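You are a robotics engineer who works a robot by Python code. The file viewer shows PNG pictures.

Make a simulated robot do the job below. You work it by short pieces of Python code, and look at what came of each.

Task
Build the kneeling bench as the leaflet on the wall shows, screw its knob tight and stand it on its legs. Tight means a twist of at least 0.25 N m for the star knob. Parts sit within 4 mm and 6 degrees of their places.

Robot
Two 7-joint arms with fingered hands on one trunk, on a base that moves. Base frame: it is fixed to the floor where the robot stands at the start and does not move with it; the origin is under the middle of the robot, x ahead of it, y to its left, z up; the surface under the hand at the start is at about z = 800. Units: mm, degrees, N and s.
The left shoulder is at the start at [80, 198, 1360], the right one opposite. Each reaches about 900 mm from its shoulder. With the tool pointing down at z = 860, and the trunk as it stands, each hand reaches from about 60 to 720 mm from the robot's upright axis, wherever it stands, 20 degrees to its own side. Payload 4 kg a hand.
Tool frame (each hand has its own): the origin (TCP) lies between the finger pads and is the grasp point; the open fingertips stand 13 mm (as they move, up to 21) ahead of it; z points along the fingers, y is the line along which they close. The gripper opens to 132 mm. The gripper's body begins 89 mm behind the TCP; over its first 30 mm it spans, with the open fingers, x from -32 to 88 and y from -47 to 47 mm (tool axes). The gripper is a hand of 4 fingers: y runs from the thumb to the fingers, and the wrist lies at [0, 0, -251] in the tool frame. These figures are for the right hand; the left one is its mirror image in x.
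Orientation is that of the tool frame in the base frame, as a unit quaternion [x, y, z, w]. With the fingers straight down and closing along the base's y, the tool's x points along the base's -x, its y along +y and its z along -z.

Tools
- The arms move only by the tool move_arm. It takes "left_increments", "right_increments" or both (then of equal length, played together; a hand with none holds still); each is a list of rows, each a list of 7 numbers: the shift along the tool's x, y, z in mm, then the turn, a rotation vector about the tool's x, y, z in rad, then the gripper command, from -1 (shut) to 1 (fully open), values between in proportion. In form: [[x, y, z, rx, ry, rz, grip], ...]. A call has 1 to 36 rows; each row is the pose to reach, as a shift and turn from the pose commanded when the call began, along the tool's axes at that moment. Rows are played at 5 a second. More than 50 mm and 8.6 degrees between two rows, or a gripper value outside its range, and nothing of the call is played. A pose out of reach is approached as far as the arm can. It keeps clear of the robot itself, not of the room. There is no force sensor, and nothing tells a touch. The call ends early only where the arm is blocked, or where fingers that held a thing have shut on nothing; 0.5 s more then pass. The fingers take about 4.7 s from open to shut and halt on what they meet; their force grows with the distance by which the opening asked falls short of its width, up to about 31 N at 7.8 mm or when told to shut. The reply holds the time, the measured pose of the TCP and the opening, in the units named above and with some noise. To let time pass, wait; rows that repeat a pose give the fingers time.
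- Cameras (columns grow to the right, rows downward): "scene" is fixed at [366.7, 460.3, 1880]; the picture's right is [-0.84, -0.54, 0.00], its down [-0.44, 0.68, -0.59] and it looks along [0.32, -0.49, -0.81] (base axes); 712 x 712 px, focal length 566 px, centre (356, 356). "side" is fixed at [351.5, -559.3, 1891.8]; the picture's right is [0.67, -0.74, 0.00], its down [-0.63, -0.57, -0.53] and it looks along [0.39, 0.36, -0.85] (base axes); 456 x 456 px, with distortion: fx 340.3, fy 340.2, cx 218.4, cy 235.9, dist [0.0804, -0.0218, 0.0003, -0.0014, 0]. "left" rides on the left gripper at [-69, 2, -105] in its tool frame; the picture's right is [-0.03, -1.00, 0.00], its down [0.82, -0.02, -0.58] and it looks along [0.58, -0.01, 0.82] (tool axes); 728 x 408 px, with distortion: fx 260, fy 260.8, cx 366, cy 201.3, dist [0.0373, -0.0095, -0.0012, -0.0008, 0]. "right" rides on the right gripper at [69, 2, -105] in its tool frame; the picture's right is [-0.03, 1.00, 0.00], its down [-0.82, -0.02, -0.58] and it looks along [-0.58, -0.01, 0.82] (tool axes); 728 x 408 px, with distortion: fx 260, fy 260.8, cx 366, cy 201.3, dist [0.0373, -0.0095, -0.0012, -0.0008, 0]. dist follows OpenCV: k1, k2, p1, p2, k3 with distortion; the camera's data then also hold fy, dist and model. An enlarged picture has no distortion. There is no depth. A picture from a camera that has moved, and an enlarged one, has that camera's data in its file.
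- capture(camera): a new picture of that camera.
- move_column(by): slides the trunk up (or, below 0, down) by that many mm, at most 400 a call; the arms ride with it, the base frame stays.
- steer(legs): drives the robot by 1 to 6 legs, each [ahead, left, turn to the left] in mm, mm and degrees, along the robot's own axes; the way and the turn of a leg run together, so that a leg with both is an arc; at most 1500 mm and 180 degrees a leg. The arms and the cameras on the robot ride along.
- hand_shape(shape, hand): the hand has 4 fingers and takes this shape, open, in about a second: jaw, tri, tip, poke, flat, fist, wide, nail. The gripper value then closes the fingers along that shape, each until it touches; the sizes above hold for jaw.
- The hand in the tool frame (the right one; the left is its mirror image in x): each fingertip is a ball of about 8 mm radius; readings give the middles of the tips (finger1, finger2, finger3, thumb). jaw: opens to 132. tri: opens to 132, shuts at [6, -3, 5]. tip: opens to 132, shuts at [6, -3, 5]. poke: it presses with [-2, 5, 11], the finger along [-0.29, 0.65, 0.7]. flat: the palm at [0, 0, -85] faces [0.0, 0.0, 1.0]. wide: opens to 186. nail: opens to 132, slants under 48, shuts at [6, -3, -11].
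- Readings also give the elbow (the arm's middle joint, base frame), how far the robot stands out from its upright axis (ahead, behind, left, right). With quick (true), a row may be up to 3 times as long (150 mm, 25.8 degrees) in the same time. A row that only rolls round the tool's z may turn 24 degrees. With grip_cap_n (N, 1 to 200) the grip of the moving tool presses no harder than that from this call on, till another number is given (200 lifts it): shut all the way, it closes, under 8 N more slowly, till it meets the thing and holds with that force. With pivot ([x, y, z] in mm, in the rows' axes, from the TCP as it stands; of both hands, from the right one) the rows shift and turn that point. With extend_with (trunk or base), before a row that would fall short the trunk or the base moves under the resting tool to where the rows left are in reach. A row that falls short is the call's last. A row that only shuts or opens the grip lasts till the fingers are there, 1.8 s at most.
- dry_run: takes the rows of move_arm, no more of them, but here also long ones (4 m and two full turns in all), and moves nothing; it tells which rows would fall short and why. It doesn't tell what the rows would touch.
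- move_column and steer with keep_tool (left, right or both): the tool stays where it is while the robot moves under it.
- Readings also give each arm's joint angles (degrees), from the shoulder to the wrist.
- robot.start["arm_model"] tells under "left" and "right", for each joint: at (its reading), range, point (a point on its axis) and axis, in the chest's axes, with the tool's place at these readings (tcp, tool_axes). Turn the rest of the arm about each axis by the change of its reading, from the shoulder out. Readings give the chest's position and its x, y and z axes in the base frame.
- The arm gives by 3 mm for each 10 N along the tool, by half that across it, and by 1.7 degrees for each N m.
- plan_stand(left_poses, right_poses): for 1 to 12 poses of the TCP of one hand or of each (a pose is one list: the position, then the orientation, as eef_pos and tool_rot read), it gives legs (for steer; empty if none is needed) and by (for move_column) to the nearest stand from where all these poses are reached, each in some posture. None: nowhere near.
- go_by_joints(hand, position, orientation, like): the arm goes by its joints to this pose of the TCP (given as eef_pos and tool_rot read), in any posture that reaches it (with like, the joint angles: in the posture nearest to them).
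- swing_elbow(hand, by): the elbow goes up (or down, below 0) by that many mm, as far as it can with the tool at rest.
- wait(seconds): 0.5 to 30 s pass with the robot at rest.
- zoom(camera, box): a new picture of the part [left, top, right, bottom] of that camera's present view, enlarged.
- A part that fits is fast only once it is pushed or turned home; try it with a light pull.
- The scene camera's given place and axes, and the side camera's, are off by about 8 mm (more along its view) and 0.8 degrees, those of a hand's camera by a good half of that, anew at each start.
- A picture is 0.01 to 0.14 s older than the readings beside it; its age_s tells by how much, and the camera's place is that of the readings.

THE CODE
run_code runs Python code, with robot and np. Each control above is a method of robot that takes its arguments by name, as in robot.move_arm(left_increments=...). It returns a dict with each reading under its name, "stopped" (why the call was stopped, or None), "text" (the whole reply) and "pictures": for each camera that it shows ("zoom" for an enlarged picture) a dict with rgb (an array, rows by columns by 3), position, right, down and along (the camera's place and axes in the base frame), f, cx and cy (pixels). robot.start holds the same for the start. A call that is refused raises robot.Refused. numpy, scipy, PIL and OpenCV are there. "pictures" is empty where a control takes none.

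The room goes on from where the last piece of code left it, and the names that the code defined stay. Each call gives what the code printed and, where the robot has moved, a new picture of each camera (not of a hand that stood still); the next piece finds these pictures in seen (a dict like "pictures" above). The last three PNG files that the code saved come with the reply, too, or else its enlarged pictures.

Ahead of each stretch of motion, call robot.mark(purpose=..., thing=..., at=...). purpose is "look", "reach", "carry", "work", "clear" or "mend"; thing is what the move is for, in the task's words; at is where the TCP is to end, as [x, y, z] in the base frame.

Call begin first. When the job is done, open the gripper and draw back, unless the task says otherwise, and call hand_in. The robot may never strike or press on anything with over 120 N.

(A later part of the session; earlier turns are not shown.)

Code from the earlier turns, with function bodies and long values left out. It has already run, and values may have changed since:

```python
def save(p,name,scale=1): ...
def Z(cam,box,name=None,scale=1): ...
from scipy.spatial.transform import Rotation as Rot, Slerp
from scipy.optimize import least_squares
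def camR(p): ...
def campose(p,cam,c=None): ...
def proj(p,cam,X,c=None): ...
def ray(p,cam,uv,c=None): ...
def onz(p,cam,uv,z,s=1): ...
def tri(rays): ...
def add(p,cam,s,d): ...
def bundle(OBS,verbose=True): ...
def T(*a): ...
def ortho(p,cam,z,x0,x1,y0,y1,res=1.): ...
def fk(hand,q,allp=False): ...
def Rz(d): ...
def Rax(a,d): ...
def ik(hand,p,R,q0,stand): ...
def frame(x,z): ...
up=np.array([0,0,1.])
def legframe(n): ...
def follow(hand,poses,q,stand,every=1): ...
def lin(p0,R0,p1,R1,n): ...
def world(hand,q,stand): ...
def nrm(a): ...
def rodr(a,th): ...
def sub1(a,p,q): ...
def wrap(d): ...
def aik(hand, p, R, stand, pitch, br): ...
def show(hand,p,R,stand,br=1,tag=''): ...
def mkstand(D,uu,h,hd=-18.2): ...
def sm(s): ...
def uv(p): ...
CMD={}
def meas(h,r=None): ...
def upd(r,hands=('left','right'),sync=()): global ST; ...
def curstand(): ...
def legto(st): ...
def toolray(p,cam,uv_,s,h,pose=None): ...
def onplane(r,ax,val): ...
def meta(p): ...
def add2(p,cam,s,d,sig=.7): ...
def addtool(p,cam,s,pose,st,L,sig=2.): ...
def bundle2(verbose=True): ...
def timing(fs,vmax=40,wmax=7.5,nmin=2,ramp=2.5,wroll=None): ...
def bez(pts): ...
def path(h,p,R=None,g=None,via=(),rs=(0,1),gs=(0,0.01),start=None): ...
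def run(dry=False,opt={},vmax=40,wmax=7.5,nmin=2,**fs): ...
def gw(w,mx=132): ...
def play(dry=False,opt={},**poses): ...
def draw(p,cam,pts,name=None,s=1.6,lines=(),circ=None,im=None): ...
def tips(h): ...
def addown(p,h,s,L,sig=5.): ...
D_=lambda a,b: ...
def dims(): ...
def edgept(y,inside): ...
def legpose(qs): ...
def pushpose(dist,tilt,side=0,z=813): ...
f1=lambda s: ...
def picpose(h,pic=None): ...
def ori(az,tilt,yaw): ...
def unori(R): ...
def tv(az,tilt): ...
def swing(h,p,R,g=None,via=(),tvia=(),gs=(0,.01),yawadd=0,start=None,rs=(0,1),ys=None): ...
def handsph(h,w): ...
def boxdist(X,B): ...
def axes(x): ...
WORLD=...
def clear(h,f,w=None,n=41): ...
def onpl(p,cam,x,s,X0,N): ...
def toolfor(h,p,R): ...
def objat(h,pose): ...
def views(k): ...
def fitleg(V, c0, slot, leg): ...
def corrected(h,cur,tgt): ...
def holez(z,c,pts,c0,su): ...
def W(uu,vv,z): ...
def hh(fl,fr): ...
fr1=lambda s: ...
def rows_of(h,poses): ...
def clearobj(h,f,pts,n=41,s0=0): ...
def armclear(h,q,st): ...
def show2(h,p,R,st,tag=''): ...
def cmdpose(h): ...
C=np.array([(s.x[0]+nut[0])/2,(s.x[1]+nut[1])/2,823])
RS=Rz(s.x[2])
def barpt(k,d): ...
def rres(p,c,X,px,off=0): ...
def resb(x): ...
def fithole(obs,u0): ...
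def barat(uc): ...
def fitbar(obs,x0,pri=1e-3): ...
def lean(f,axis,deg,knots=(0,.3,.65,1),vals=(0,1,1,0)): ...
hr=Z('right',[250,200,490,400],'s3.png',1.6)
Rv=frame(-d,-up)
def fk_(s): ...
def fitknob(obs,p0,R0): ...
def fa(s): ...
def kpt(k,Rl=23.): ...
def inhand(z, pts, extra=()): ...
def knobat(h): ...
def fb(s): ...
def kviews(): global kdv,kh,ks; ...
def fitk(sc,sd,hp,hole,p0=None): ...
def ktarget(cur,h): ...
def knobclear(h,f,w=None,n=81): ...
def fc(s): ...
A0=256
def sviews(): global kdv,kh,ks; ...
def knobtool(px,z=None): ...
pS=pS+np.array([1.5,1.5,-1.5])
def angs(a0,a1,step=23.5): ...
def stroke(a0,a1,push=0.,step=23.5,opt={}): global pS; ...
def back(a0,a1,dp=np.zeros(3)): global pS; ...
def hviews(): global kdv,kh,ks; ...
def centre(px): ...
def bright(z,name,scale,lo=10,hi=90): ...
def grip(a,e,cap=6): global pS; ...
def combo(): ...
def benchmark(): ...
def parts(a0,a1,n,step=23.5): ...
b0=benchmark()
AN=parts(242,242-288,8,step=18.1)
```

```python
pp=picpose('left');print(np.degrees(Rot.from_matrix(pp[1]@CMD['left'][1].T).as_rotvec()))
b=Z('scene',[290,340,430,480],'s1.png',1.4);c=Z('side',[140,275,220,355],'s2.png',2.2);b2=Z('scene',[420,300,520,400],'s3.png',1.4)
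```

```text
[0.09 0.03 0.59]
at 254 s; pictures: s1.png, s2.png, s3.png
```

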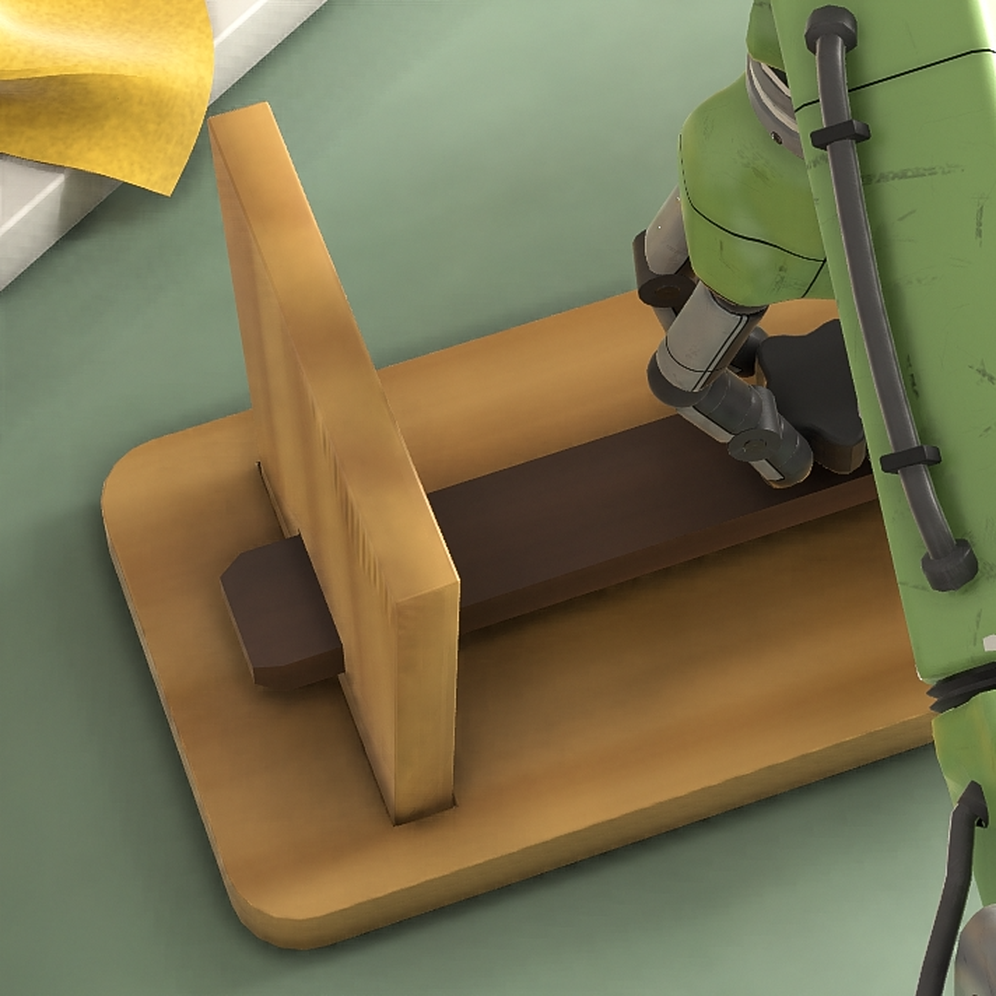

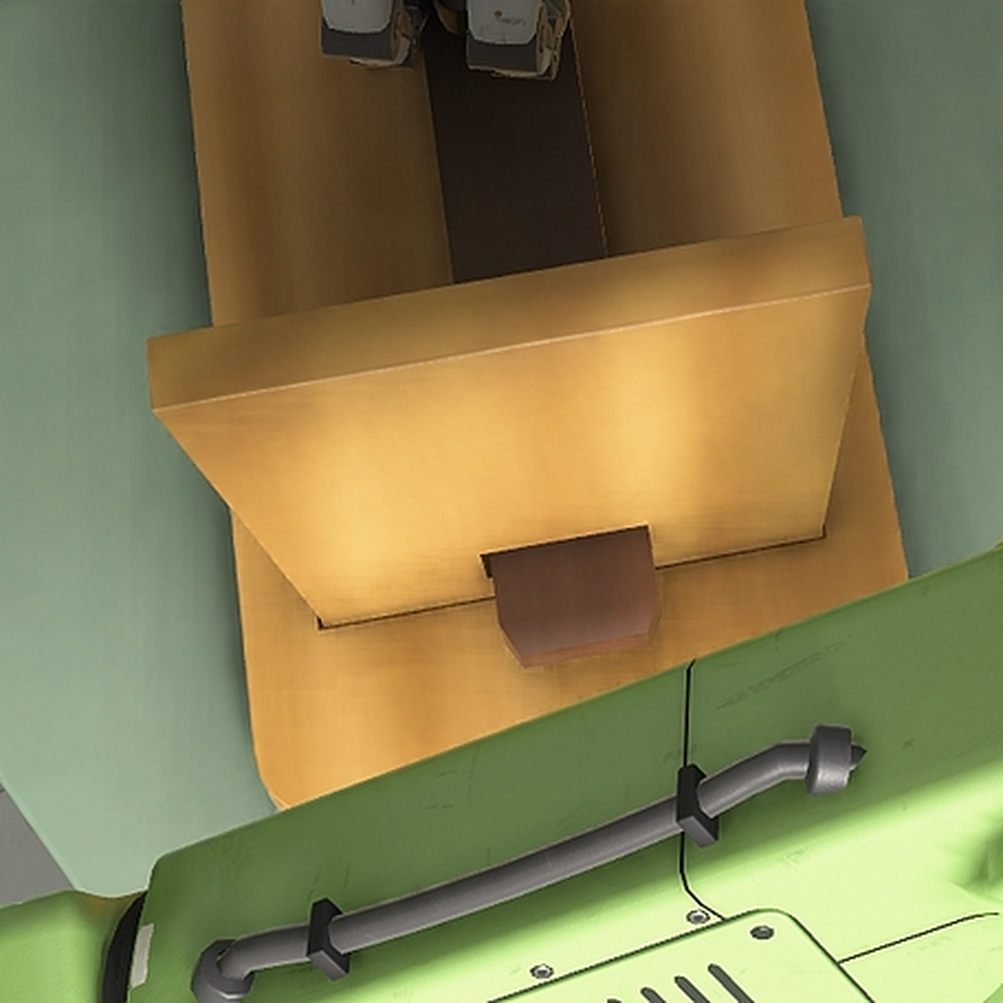

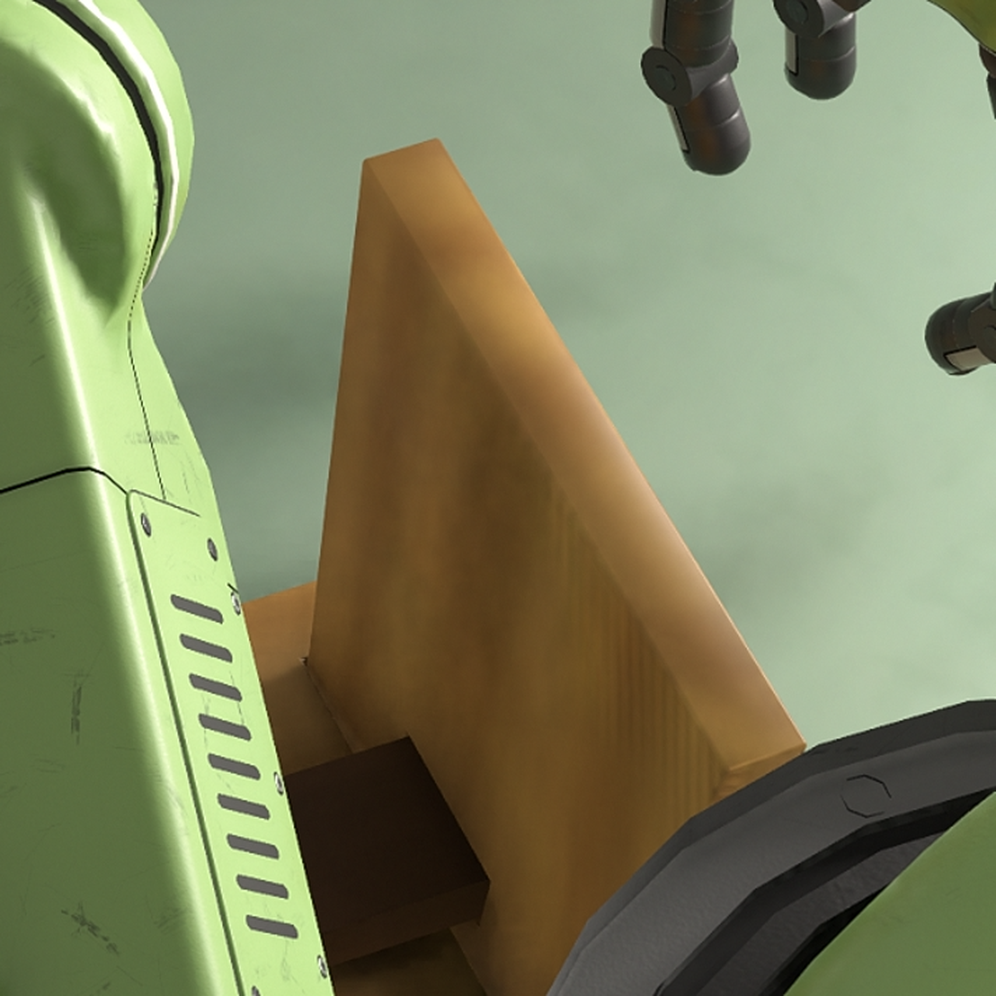

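```python
def foot(side,sx,so): return np.array([sx*81.5,side*(149.8+so*8.8),160.])
def fitbench(obs,p0,R0,free=(0,1,5)):
    def pose(y):
        x=np.zeros(6);x[list(free)]=y;return p0+x[:3],Rot.from_rotvec(np.radians(x[3:])).as_matrix()@R0
    def res(y):
        p,R=pose(y);return np.concatenate([rres(z,c,p+R@X,px) for z,c,X,px in obs])
    s=least_squares(res,np.zeros(len(free)));p,R=pose(s.x);print('bench',p,uv(p),'d',s.x,'res',np.abs(s.fun).reshape(-1,3).max(1));return p,R
obs=[(b,'scene',foot(1,1,1),(208,117)),(b,'scene',foot(1,1,-1),(267,101)),(b,'scene',foot(1,-1,1),(398,601)),(b,'scene',foot(1,-1,-1),(459,581)),
(b2,'scene',foot(-1,1,-1),(364,161)),(b2,'scene',foot(-1,1,1),(438,138)),(b2,'scene',foot(-1,-1,1),(806,745)),
(c,'side',foot(-1,-1,-1),(148,339)),(c,'side',foot(-1,-1,1),(154,411)),(c,'side',foot(-1,1,-1),(859,216)),(c,'side',foot(-1,1,1),(871,286))]
BP=fitbench(obs,C,RS)
def setworld(p,R):
    WORLD['seat']=(p+R@[0,0,-11],R,np.array([86,208,11.]))
    WORLD['legL']=(p+R@[0,149.8,80],R,np.array([81.5,8.8,80]));WORLD['legR']=(p+R@[0,-149.8,80],R,np.array([81.5,8.8,80]))
    WORLD['bar']=(p+R@[0,0,21.3],R,np.array([20,184.5,8.]));WORLD['knob']=(p+R@[0,0,44],R,np.array([22,22,14.]))
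setworld(*BP)
def gpose(h,Bp,x=0,z=84,th=0):
    # hand on its leg; th=0: over the foot, th=90: over the +x edge
    sd=1 if h=='left' else -1;Rb=Rax([0,1,0],th)@frame(np.array([-sd,0,0.]),-up)
    return Bp[0]+Bp[1]@[x,sd*149.8,z],Bp[1]@Rb
st=curstand()
for nm,Bp in (('now',BP),('square',(BP[0],RS)),('sq+5',(BP[0],Rz(5)@RS))):
    for x,z in ((120,935),(0,907)):
        show('right',*gpose('right',Bp,x,z-823),st,br=-1,tag=nm);show('left',*gpose('left',Bp,x,z-823),st,tag='   L')
```

```text
bench [ 637.15 -119.58  823.  ] [1. 0.] d [  0.6    0.73 -19.84] res [0.4  0.18 0.7  0.12 0.19 0.22 0.37 0.18 0.46 0.27 0.58]
now [ 641. -311.  935.] pitch (-21, -12) best -15 [  -5.  -20.   87.   38.   49. -133.  163.] 8
   L [823. -74. 935.] pitch (-24, -3) best -12 [  -9.   14.   60.   28.  135.  128. -146.] 26
now [ 546. -239.  907.] pitch (-27, -15) best -27 [ -14.  -31.   57.   91.   70. -160. -167.] 4
   L [728.  -1. 907.] pitch (-24, -9) best -15 [  -6.  -22.   79.   48.  131.  133. -152.] 16
square [ 706. -299.  935.] pitch (-27, -6) best -15 [  -8.    0.   70.   34.   49. -133.  146.] 25
   L [797. -13. 935.] pitch (-27, -6) best -18 [  -4.   -0.   65.   43.  127.  138. -138.] 26
square [ 592. -262.  907.] pitch (-27, -12) best -18 [ -10.  -32.   78.   62.   53. -138.  153.] 17
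   L [682.  23. 907.] pitch (-27, -12) best -21 [  -5.  -30.   71.   70.  123.  144. -142.] 20
sq+5 [ 722. -292.  935.] pitch (-27, -6) best -15 [  -9.    5.   65.   35.   49. -133.  142.] 30
   L [787.   0. 935.] pitch (-27, -6) best -18 [  -2.   -5.   70.   43.  127.  138. -135.] 25
sq+5 [ 605. -266.  907.] pitch (-27, -12) best -21 [ -10.  -25.   68.   67.   57. -144.  152.] 20
   L [670.  27. 907.] pitch (-27, -12) best -21 [  -5.  -34.   72.   73.  123.  144. -136.] 20
at 254 s; pictures: none, as the robot has not moved
```

```python
for x in (0,30,45):
    for mis in (0,6):
        p,R=gpose('right',BP,x,84);R=Rz(mis)@R
        print(x,mis,[(pt,np.round(q[[2,5,6]]).tolist()) for pt in (-21,-18,-15,-12,-9) for q,m in [aik('right',p,R,st,pt,-1)] if q is not None])
p0,R0=CMD['right']
pg,Rg=gpose('right',BP,30,84);Rg=Rz(3)@Rg
tot=(np.degrees(Rot.from_matrix(Rg@R0.T).as_rotvec()[2]))-360;print(tot)
Bw=lambda x,y,z:BP[0]+BP[1]@[x,y,z]
print(BP[1].T@(p0-BP[0]))
B=bez([p0,Bw(170,-280,100),Bw(200,-140,110),Bw(130,-150,110),Bw(60,-150,100),pg])
def fr(s): return B(s),Rz(tot*np.clip(s/0.55,0,1))@R0,gw(60)
clear('right',fr,n=161)
fl=lambda s:(CMD['left'][0],CMD['left'][1],gw(24,186));hh(fl,fr)
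S=timing([fr],25,22,2)
play(dry=True,right=[fr(s) for s in S])
for s in S: print(np.round(BP[1].T@(fr(s)[0]-BP[0])),round(tot*np.clip(s/0.55,0,1)),end='; ')
```

```text
0 0 [(-21, [73.0, -144.0, -180.0]), (-18, [81.0, -138.0, 176.0]), (-15, [88.0, -133.0, 172.0]), (-12, [95.0, -128.0, 168.0]), (-9, [102.0, -123.0, 165.0])]
0 6 [(-21, [73.0, -144.0, 174.0]), (-18, [81.0, -138.0, 170.0]), (-15, [88.0, -133.0, 166.0]), (-12, [95.0, -128.0, 162.0]), (-9, [102.0, -123.0, 159.0])]
30 0 [(-21, [72.0, -144.0, 177.0]), (-18, [80.0, -138.0, 173.0]), (-15, [87.0, -133.0, 169.0]), (-12, [94.0, -128.0, 166.0]), (-9, [101.0, -123.0, 163.0])]
30 6 [(-21, [72.0, -144.0, 171.0]), (-18, [80.0, -138.0, 167.0]), (-15, [87.0, -133.0, 163.0]), (-12, [94.0, -128.0, 160.0]), (-9, [101.0, -123.0, 157.0])]
45 0 [(-21, [71.0, -144.0, 176.0]), (-18, [79.0, -138.0, 172.0]), (-15, [86.0, -133.0, 168.0]), (-12, [93.0, -128.0, 164.0]), (-9, [100.0, -123.0, 161.0])]
45 6 [(-21, [71.0, -144.0, 170.0]), (-18, [79.0, -138.0, 166.0]), (-15, [86.0, -133.0, 162.0]), (-12, [93.0, -128.0, 158.0]), (-9, [100.0, -123.0, 155.0])]
-286.83632807050606
[ 110.25 -306.66   45.  ]
{'legR': (7.9, 0.47, [-18.0, -47.0, -50.0]), 'bar': (41.7, 1.0, [-18.0, -38.0, 5.0])}
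hands 37.6
rows [20] ['every row is in reach']
[ 113. -305.   47.] -4; [ 120. -301.   54.] -17; [ 131. -291.   63.] -39; [ 140. -279.   72.] -61; [ 148. -266.   79.] -83; [ 154. -252.   85.] -104; [ 158. -239.   90.] -126; [ 160. -225.   94.] -148; [ 160. -212.   97.] -170; [ 159. -201.  100.] -191; [ 156. -190.  102.] -213; [ 151. -181.  103.] -235; [ 145. -173.  104.] -257; [ 137. -167.  104.] -278; [ 120. -158.  104.] -287; [  97. -152.  101.] -287; [  72. -150.   97.] -287; [  48. -150.   91.] -287; [  34. -150.   86.] -287; [  30. -150.   84.] -287;
at 254 s; pictures: scene, side
```

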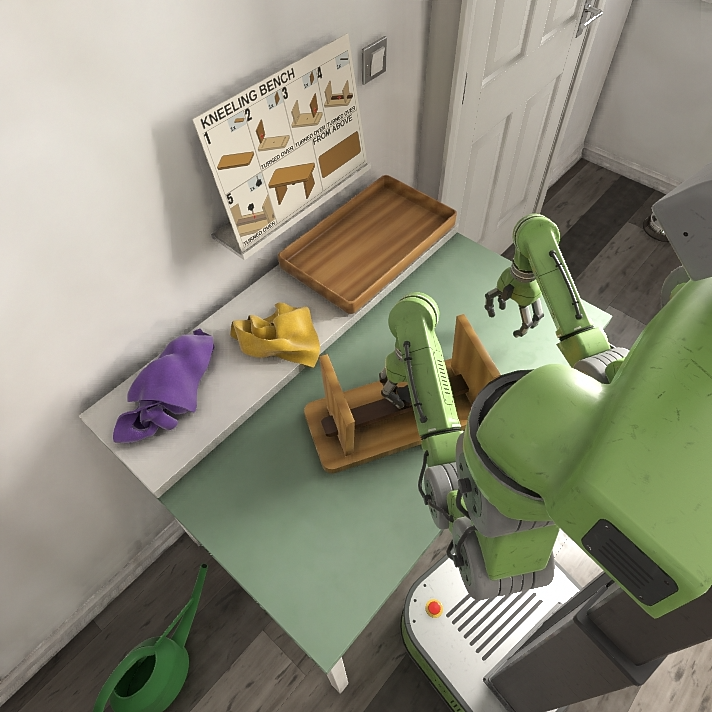

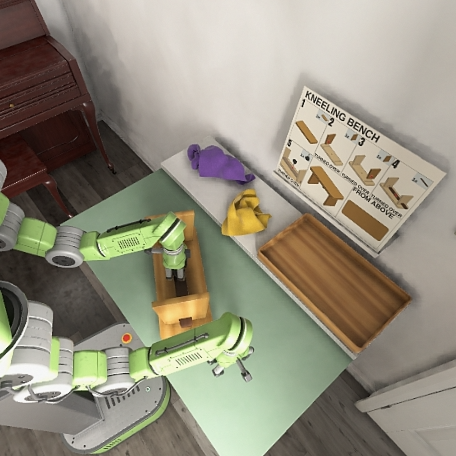

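```python
pg,Rg=gpose('right',BP,30,84);Rg=Rz(4)@Rg
tot=(np.degrees(Rot.from_matrix(Rg@R0.T).as_rotvec()[2]))-360
B=bez([p0,Bw(165,-260,95),Bw(185,-150,105),Bw(118,-150,100)])
def fr(s): return B(s),Rz(tot*np.clip(s/0.85,0,1))@R0,gw(60)
assert clear('right',fr,n=161)>12;hh(fl,fr)
S=timing([fr],25,22,2)
robot.mark(purpose='reach',thing='right leg',at=[float(x) for x in pg])
r=play(right=[fr(s) for s in S])
hr=robot.capture(camera='right')['pictures']['right'];save(hr,'s3.png',1.6)
```

```text
{'legR': (13.2, 0.71, [-18.0, -47.0, -50.0])}
hands 79.0
Traceback (most recent call last):
  File "code141", line 8, in <module>
    r=play(right=[fr(s) for s in S])
  File "code20", line 7, in play
    r=robot.move_arm(**kw,**opt)
Refused: row 2 steps farther than a row can; nothing moved
at 254 s; pictures: scene, side
```

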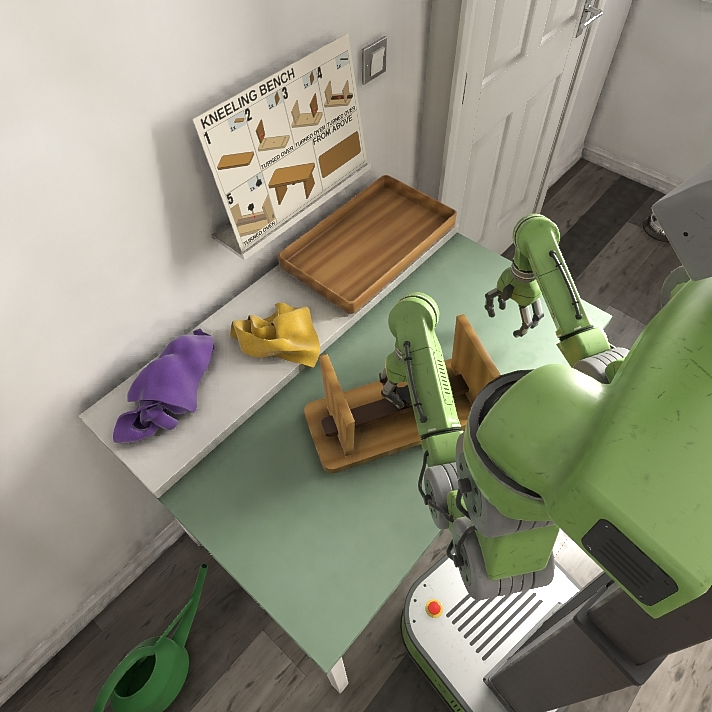

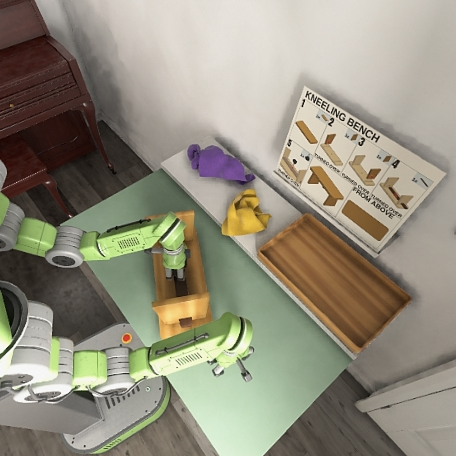

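```python
B=bez([p0,Bw(165,-260,95),Bw(190,-150,105),Bw(120,-150,100)])
def fr(s): return B(s),Rz(tot*s)@R0,gw(60)
assert clear('right',fr,n=161)>10;hh(fl,fr)
S=timing([fr],25,8.45,2,ramp=1.5);print(len(S))
r=play(right=[fr(s) for s in S])
hr=robot.capture(camera='right')['pictures']['right'];save(hr,'s3.png',1.6)
```

```text
{'legR': (4.5, 0.85, [-18.0, -47.0, -50.0])}
Traceback (most recent call last):
  File "code142", line 3, in <module>
    assert clear('right',fr,n=161)>10;hh(fl,fr)
           ^^^^^^^^^^^^^^^^^^^^^^^^^^
AssertionError
at 254 s; pictures: none, as the robot has not moved
```

```python
B=bez([p0,Bw(170,-250,95),Bw(205,-150,105),Bw(130,-150,100)])
assert clear('right',fr,n=161)>10;hh(fl,fr)
S=timing([fr],25,8.45,2,ramp=1.5);print(len(S))
r=play(right=[fr(s) for s in S])
hr=robot.capture(camera='right')['pictures']['right'];save(hr,'s3.png',1.6)
```

```text
{'legR': (15.7, 0.85, [-18.0, -47.0, -50.0])}
hands 86.5
36
t 261.4 stopped None base [222.0, -1.8, -18.2] chest [226.0, -3.8, 1329.8]
right [ 650.9 -317.5  924.5] err [1.64 0.21 1.5 ] [ 0.33 -0.1  -0.05] w 59.7 q [-4.0, -17.8, 87.4, 33.2, 46.5, -128.9, 155.5] 
  tips [[17.6, 38.0, 5.0], [-17.8, 37.5, 4.6], [-17.6, -38.4, 5.7], [17.8, -37.3, 4.8]]
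>> right joints allow a turn about the tool's z of: [20.0, -350.0]
at 261 s; pictures: scene, right, side, s3.png
```

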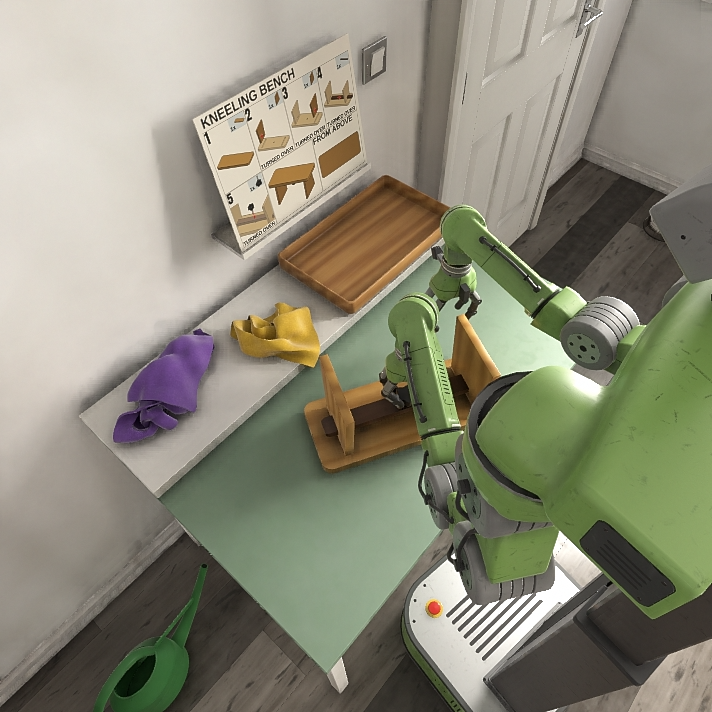

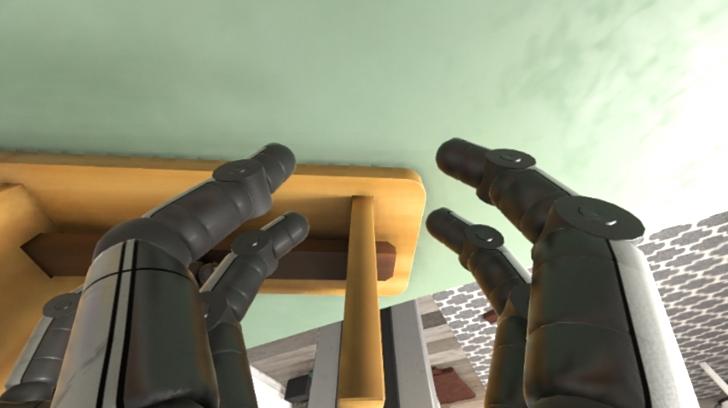

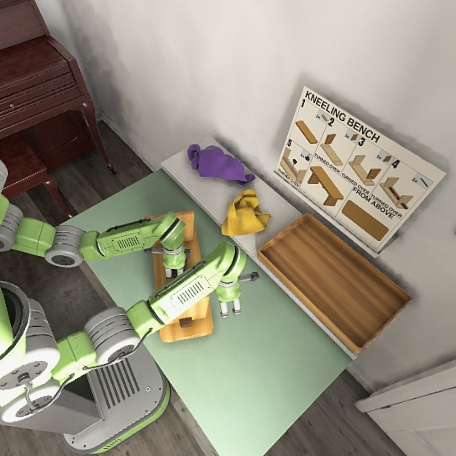

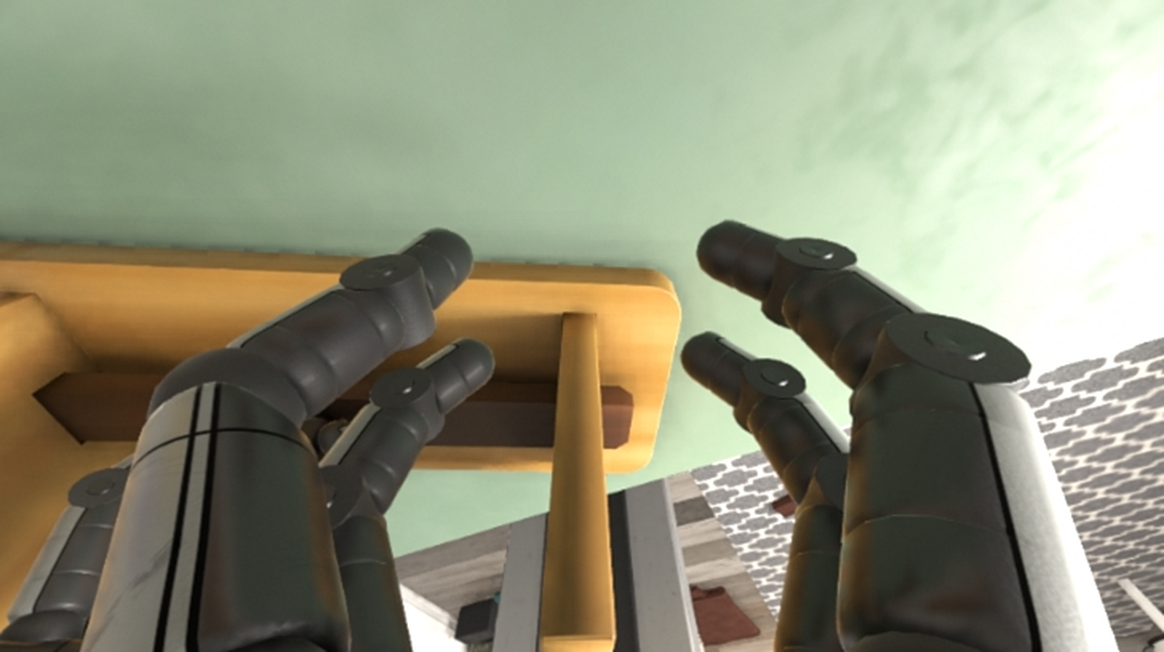

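```python
pgc=pg+np.array([-1.0,0.5,0])
f=path('right',pgc,Rg,gw(40),via=[Bw(50,-150,98)],gs=(0.3,1));clear('right',f);hh(fl,f)
S=timing([f],20,5,2)
r=play(opt={'grip_cap_n':200},right=[f(s) for s in S]+[(pgc,Rg,-1.)]);upd(r)
hr=robot.capture(camera='right')['pictures']['right'];save(hr,'s3.png',1.6)
b=Z('scene',[370,230,550,410],'s1.png',1.4);kh=Z('left',[246,100,486,260],'s2.png',1.6)
```

```text
{'legR': (9.7, 1.0, [-18.0, -28.0, 5.0]), 'bar': (41.7, 1.0, [-18.0, -28.0, 5.0])}
hands 37.6
t 264.9 stopped None base [222.1, -1.8, -18.2] chest [225.1, -1.6, 1327.5]
right [ 569.9 -256.8  906.9] err [ 0.94 -0.51 -0.1 ] [ 0.33 -0.1   0.06] w 12.7 q [-10.8, -45.4, 93.4, 55.4, 47.3, -130.1, 163.0] 
  tips [[17.3, 14.8, 4.7], [-18.1, 12.1, 3.8], [-17.9, -14.4, 4.8], [17.5, -12.1, 4.8]]
>> right joints allow a turn about the tool's z of: [10.0, -360.0]
t 264.9 stopped None base [222.1, -1.8, -18.2] chest [225.1, -1.6, 1327.5]
left [ 636.9 -118.5  875.7] err [ 0.82 -1.58 -1.04] [ 0.26 -0.    0.76] w 21.9 q [-27.4, -13.6, 52.7, 71.0, 124.1, 142.4, 27.0] 
  tips [[-17.6, 17.2, 3.5], [18.3, 17.5, 4.4], [17.6, -22.5, 4.8], [-21.6, -14.2, 3.3]]
right [ 569.9 -256.8  906.9] err [ 0.94 -0.51 -0.1 ] [ 0.33 -0.1   0.06] w 12.7 q [-10.8, -45.4, 93.4, 55.4, 47.3, -130.1, 163.0] 
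  tips [[17.3, 14.8, 4.7], [-18.1, 12.1, 3.8], [-17.9, -14.4, 4.8], [17.5, -12.1, 4.8]]
at 265 s; pictures: scene, right, side, s3.png, s1.png, s2.png
```

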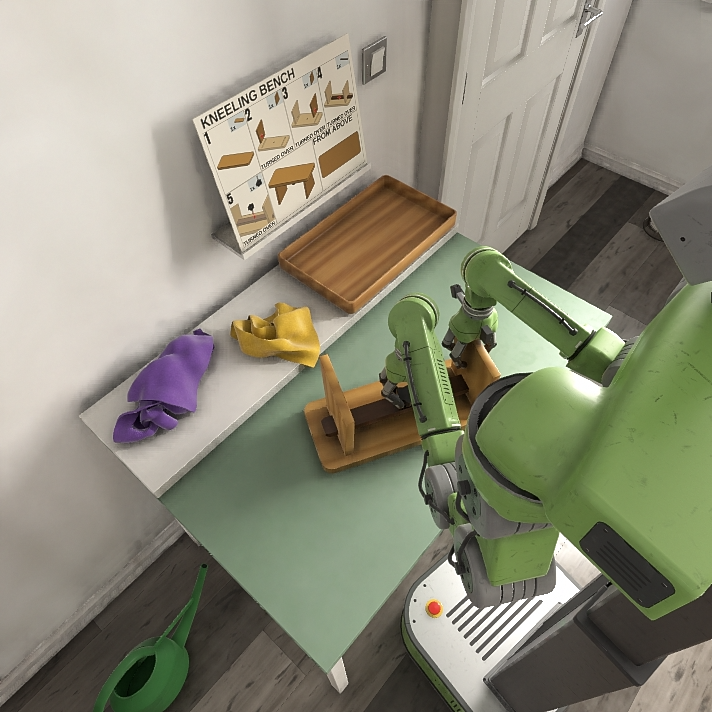

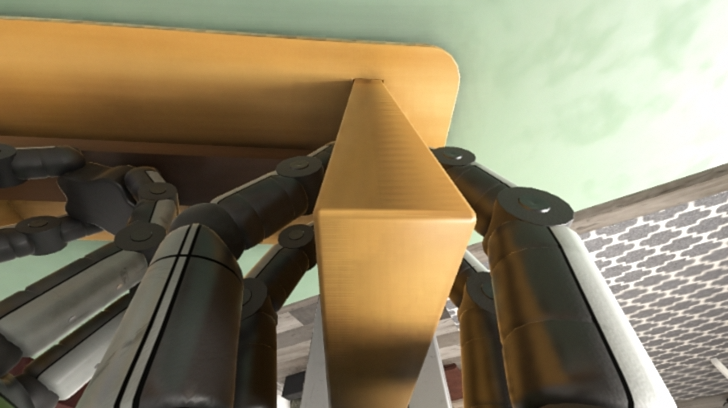

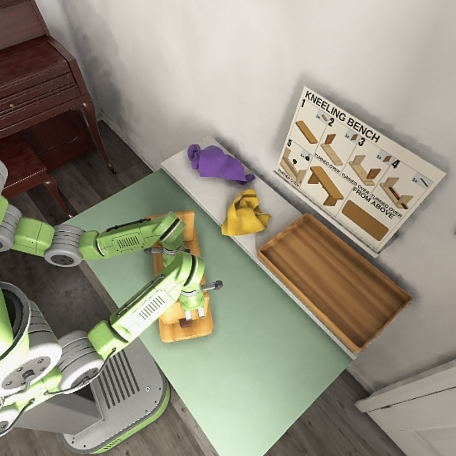

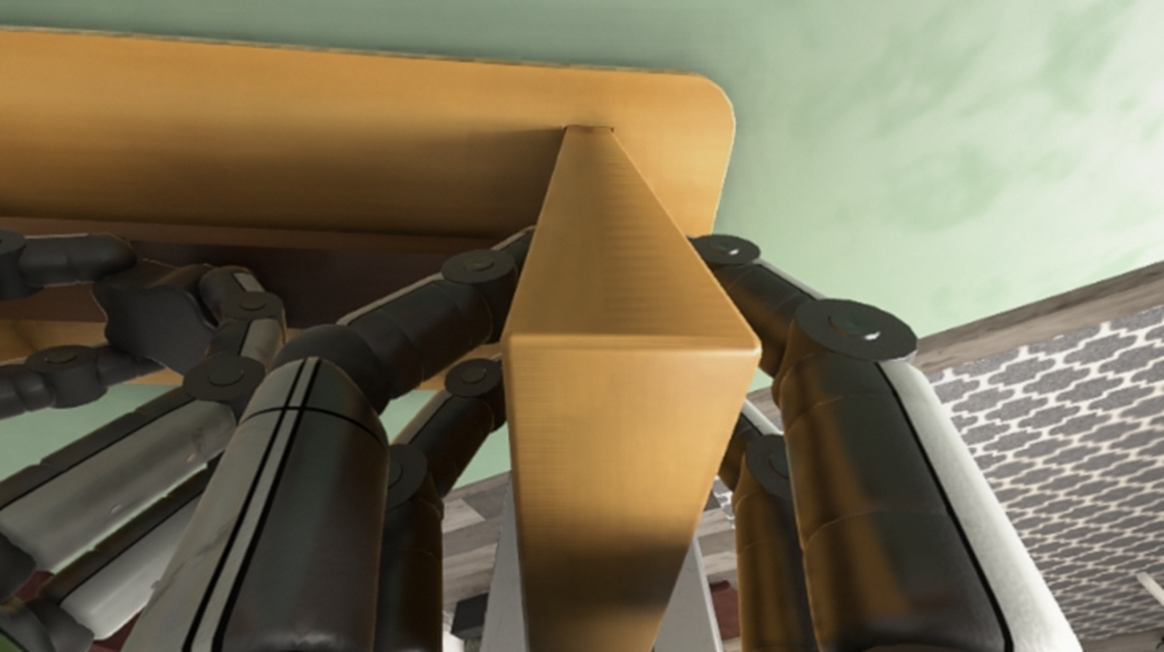

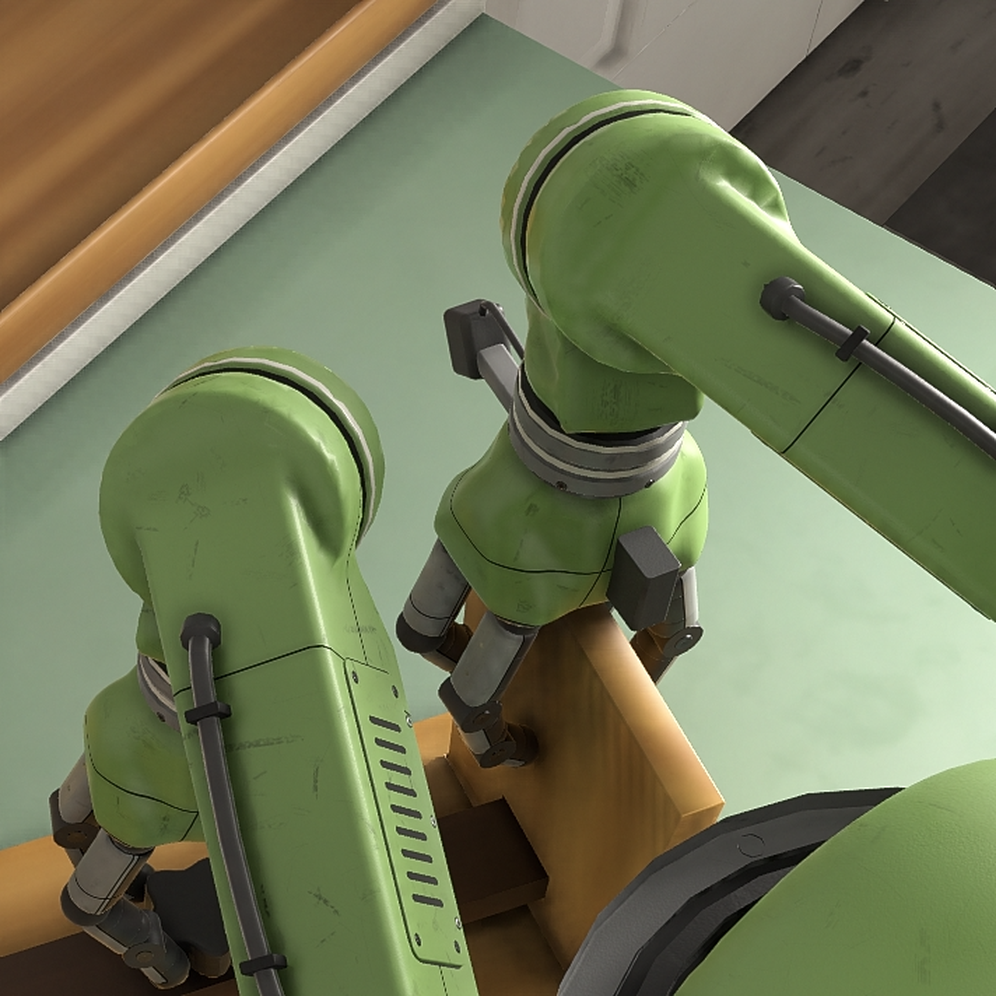

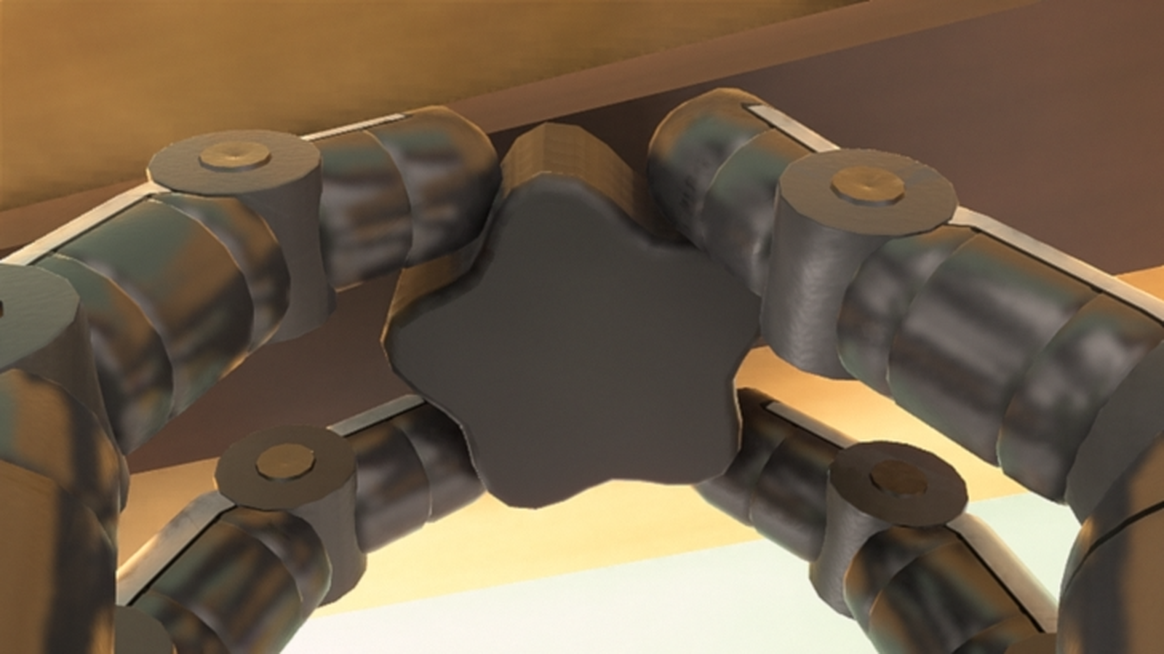

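```python
pr0,Rr0=CMD['right'];cc=BP[0].copy()
def rturn(a): return cc+Rz(a)@(pr0-cc),Rz(a*15.3/19.3)@Rr0,-1.
robot.mark(purpose='work',thing='star knob',at=[float(x) for x in rturn(19.3)[0]])
A=[0.5,1.5,3,5,7,9,10]
r=play(opt={'grip_cap_n':200},right=[rturn(a) for a in A],left=[(*CMD['left'],-1.)]*len(A))
pp=picpose('left');print(np.degrees(Rot.from_matrix(pp[1]@CMD['left'][1].T).as_rotvec()))
kh=Z('left',[246,100,486,260],'s2.png',1.6)
```

```text
t 266.6 stopped None base [222.0, -1.8, -18.2] chest [225.5, -1.7, 1327.5]
right [ 594.5 -264.3  907.9] err [0.77 1.75 0.9 ] [ 0.44  0.37 -0.17] w 12.2 q [-10.0, -37.0, 90.5, 50.3, 47.8, -130.9, 155.1] 
  tips [[17.3, 14.8, 4.7], [-18.2, 13.7, 3.3], [-18.0, -13.5, 4.9], [17.5, -12.1, 4.8]]
left [ 637.9 -119.9  874.4] err [ 1.82 -2.98 -2.34] [ 0.15 -0.21  1.63] w 20.9 q [-27.3, -13.3, 52.3, 71.2, 124.2, 142.0, 28.0] 
  tips [[-18.3, 15.3, 4.1], [18.5, 14.5, 4.3], [17.7, -21.1, 5.2], [-22.4, -12.9, 2.6]]
>> left joints allow a turn about the tool's z of: [210.0, -160.0]
>> right joints allow a turn about the tool's z of: [20.0, -350.0]
[ 0.09 -0.25  1.53]
at 267 s; pictures: scene, right, side, s2.png
```

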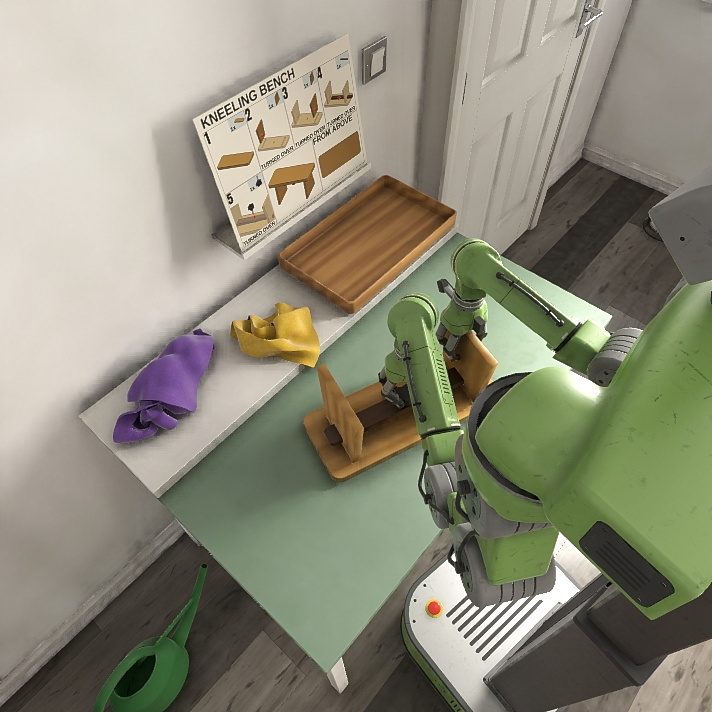

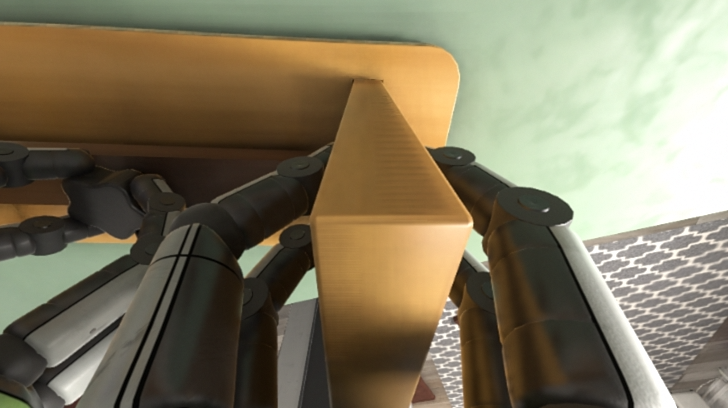

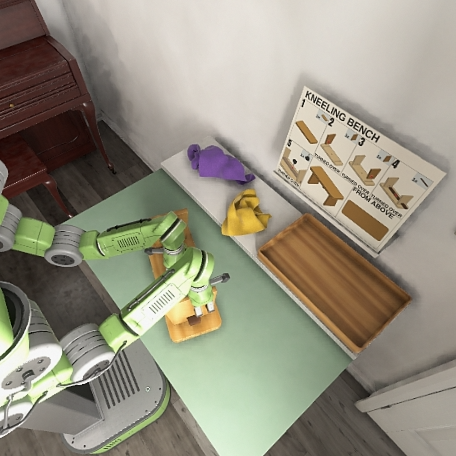

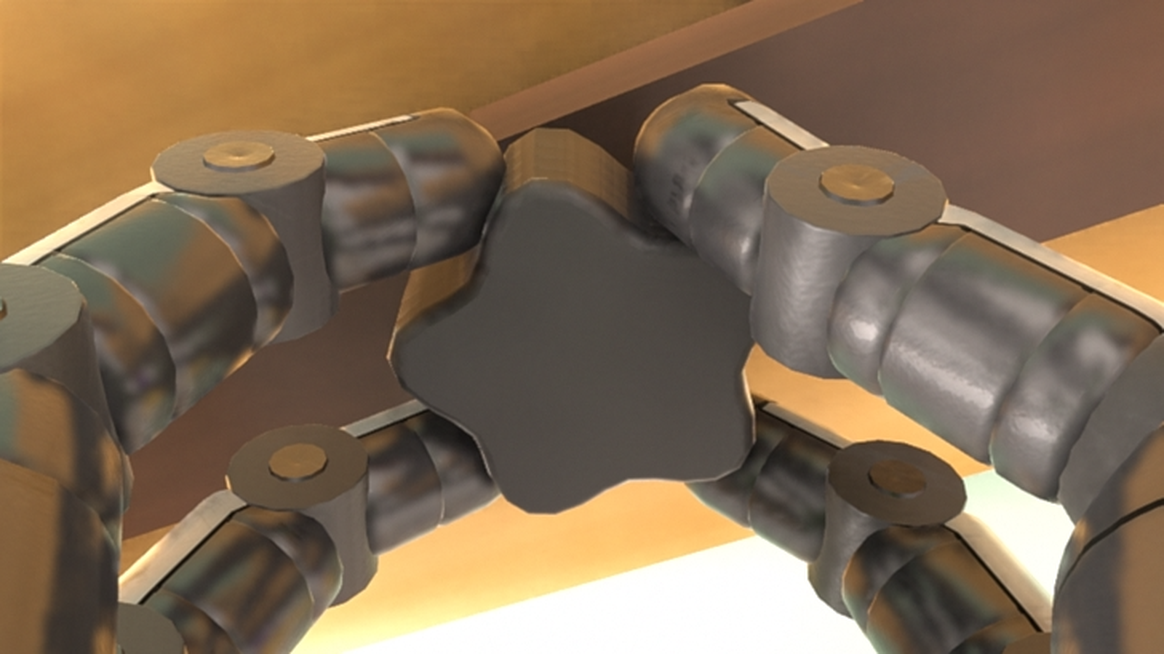

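```python
robot.mark(purpose='clear',thing='star knob',at=[float(x) for x in CMD['left'][0]])
r=play(left=[(*CMD['left'],gw(56,186))]);upd(r)
b=Z('scene',[290,350,430,490],'s1.png',1.4);c=Z('side',[140,200,230,350],'s2.png',2.2);b2=Z('scene',[420,300,520,400],'s3.png',1.4)
```

```text
t 268.7 stopped None base [222.0, -1.8, -18.2] chest [223.7, -1.5, 1327.0]
left [ 636.8 -119.2  876.2] err [ 0.72 -2.28 -0.54] [0.15 0.05 0.09] w 56.9 q [-27.5, -13.4, 52.8, 70.6, 124.1, 142.4, 26.4] 
  tips [[-17.4, 36.8, 4.4], [19.0, 37.1, 5.5], [17.6, -36.0, 4.8], [-17.7, -35.6, 5.4]]
>> left joints allow a turn about the tool's z of: [210.0, -160.0]
t 268.7 stopped None base [222.0, -1.8, -18.2] chest [223.7, -1.5, 1327.0]
left [ 636.8 -119.2  876.2] err [ 0.72 -2.28 -0.54] [0.15 0.05 0.09] w 56.9 q [-27.5, -13.4, 52.8, 70.6, 124.1, 142.4, 26.4] 
  tips [[-17.4, 36.8, 4.4], [19.0, 37.1, 5.5], [17.6, -36.0, 4.8], [-17.7, -35.6, 5.4]]
right [ 595.3 -265.1  908.4] err [1.57 0.95 1.4 ] [ 0.22 -0.05 -0.17] w 12.1 q [-9.9, -36.6, 90.2, 50.2, 47.7, -130.7, 154.7] 
  tips [[17.3, 14.8, 4.7], [-18.2, 13.7, 3.3], [-18.0, -13.5, 4.9], [17.5, -12.1, 4.8]]
at 269 s; pictures: scene, left, side, s1.png, s2.png, s3.png
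```

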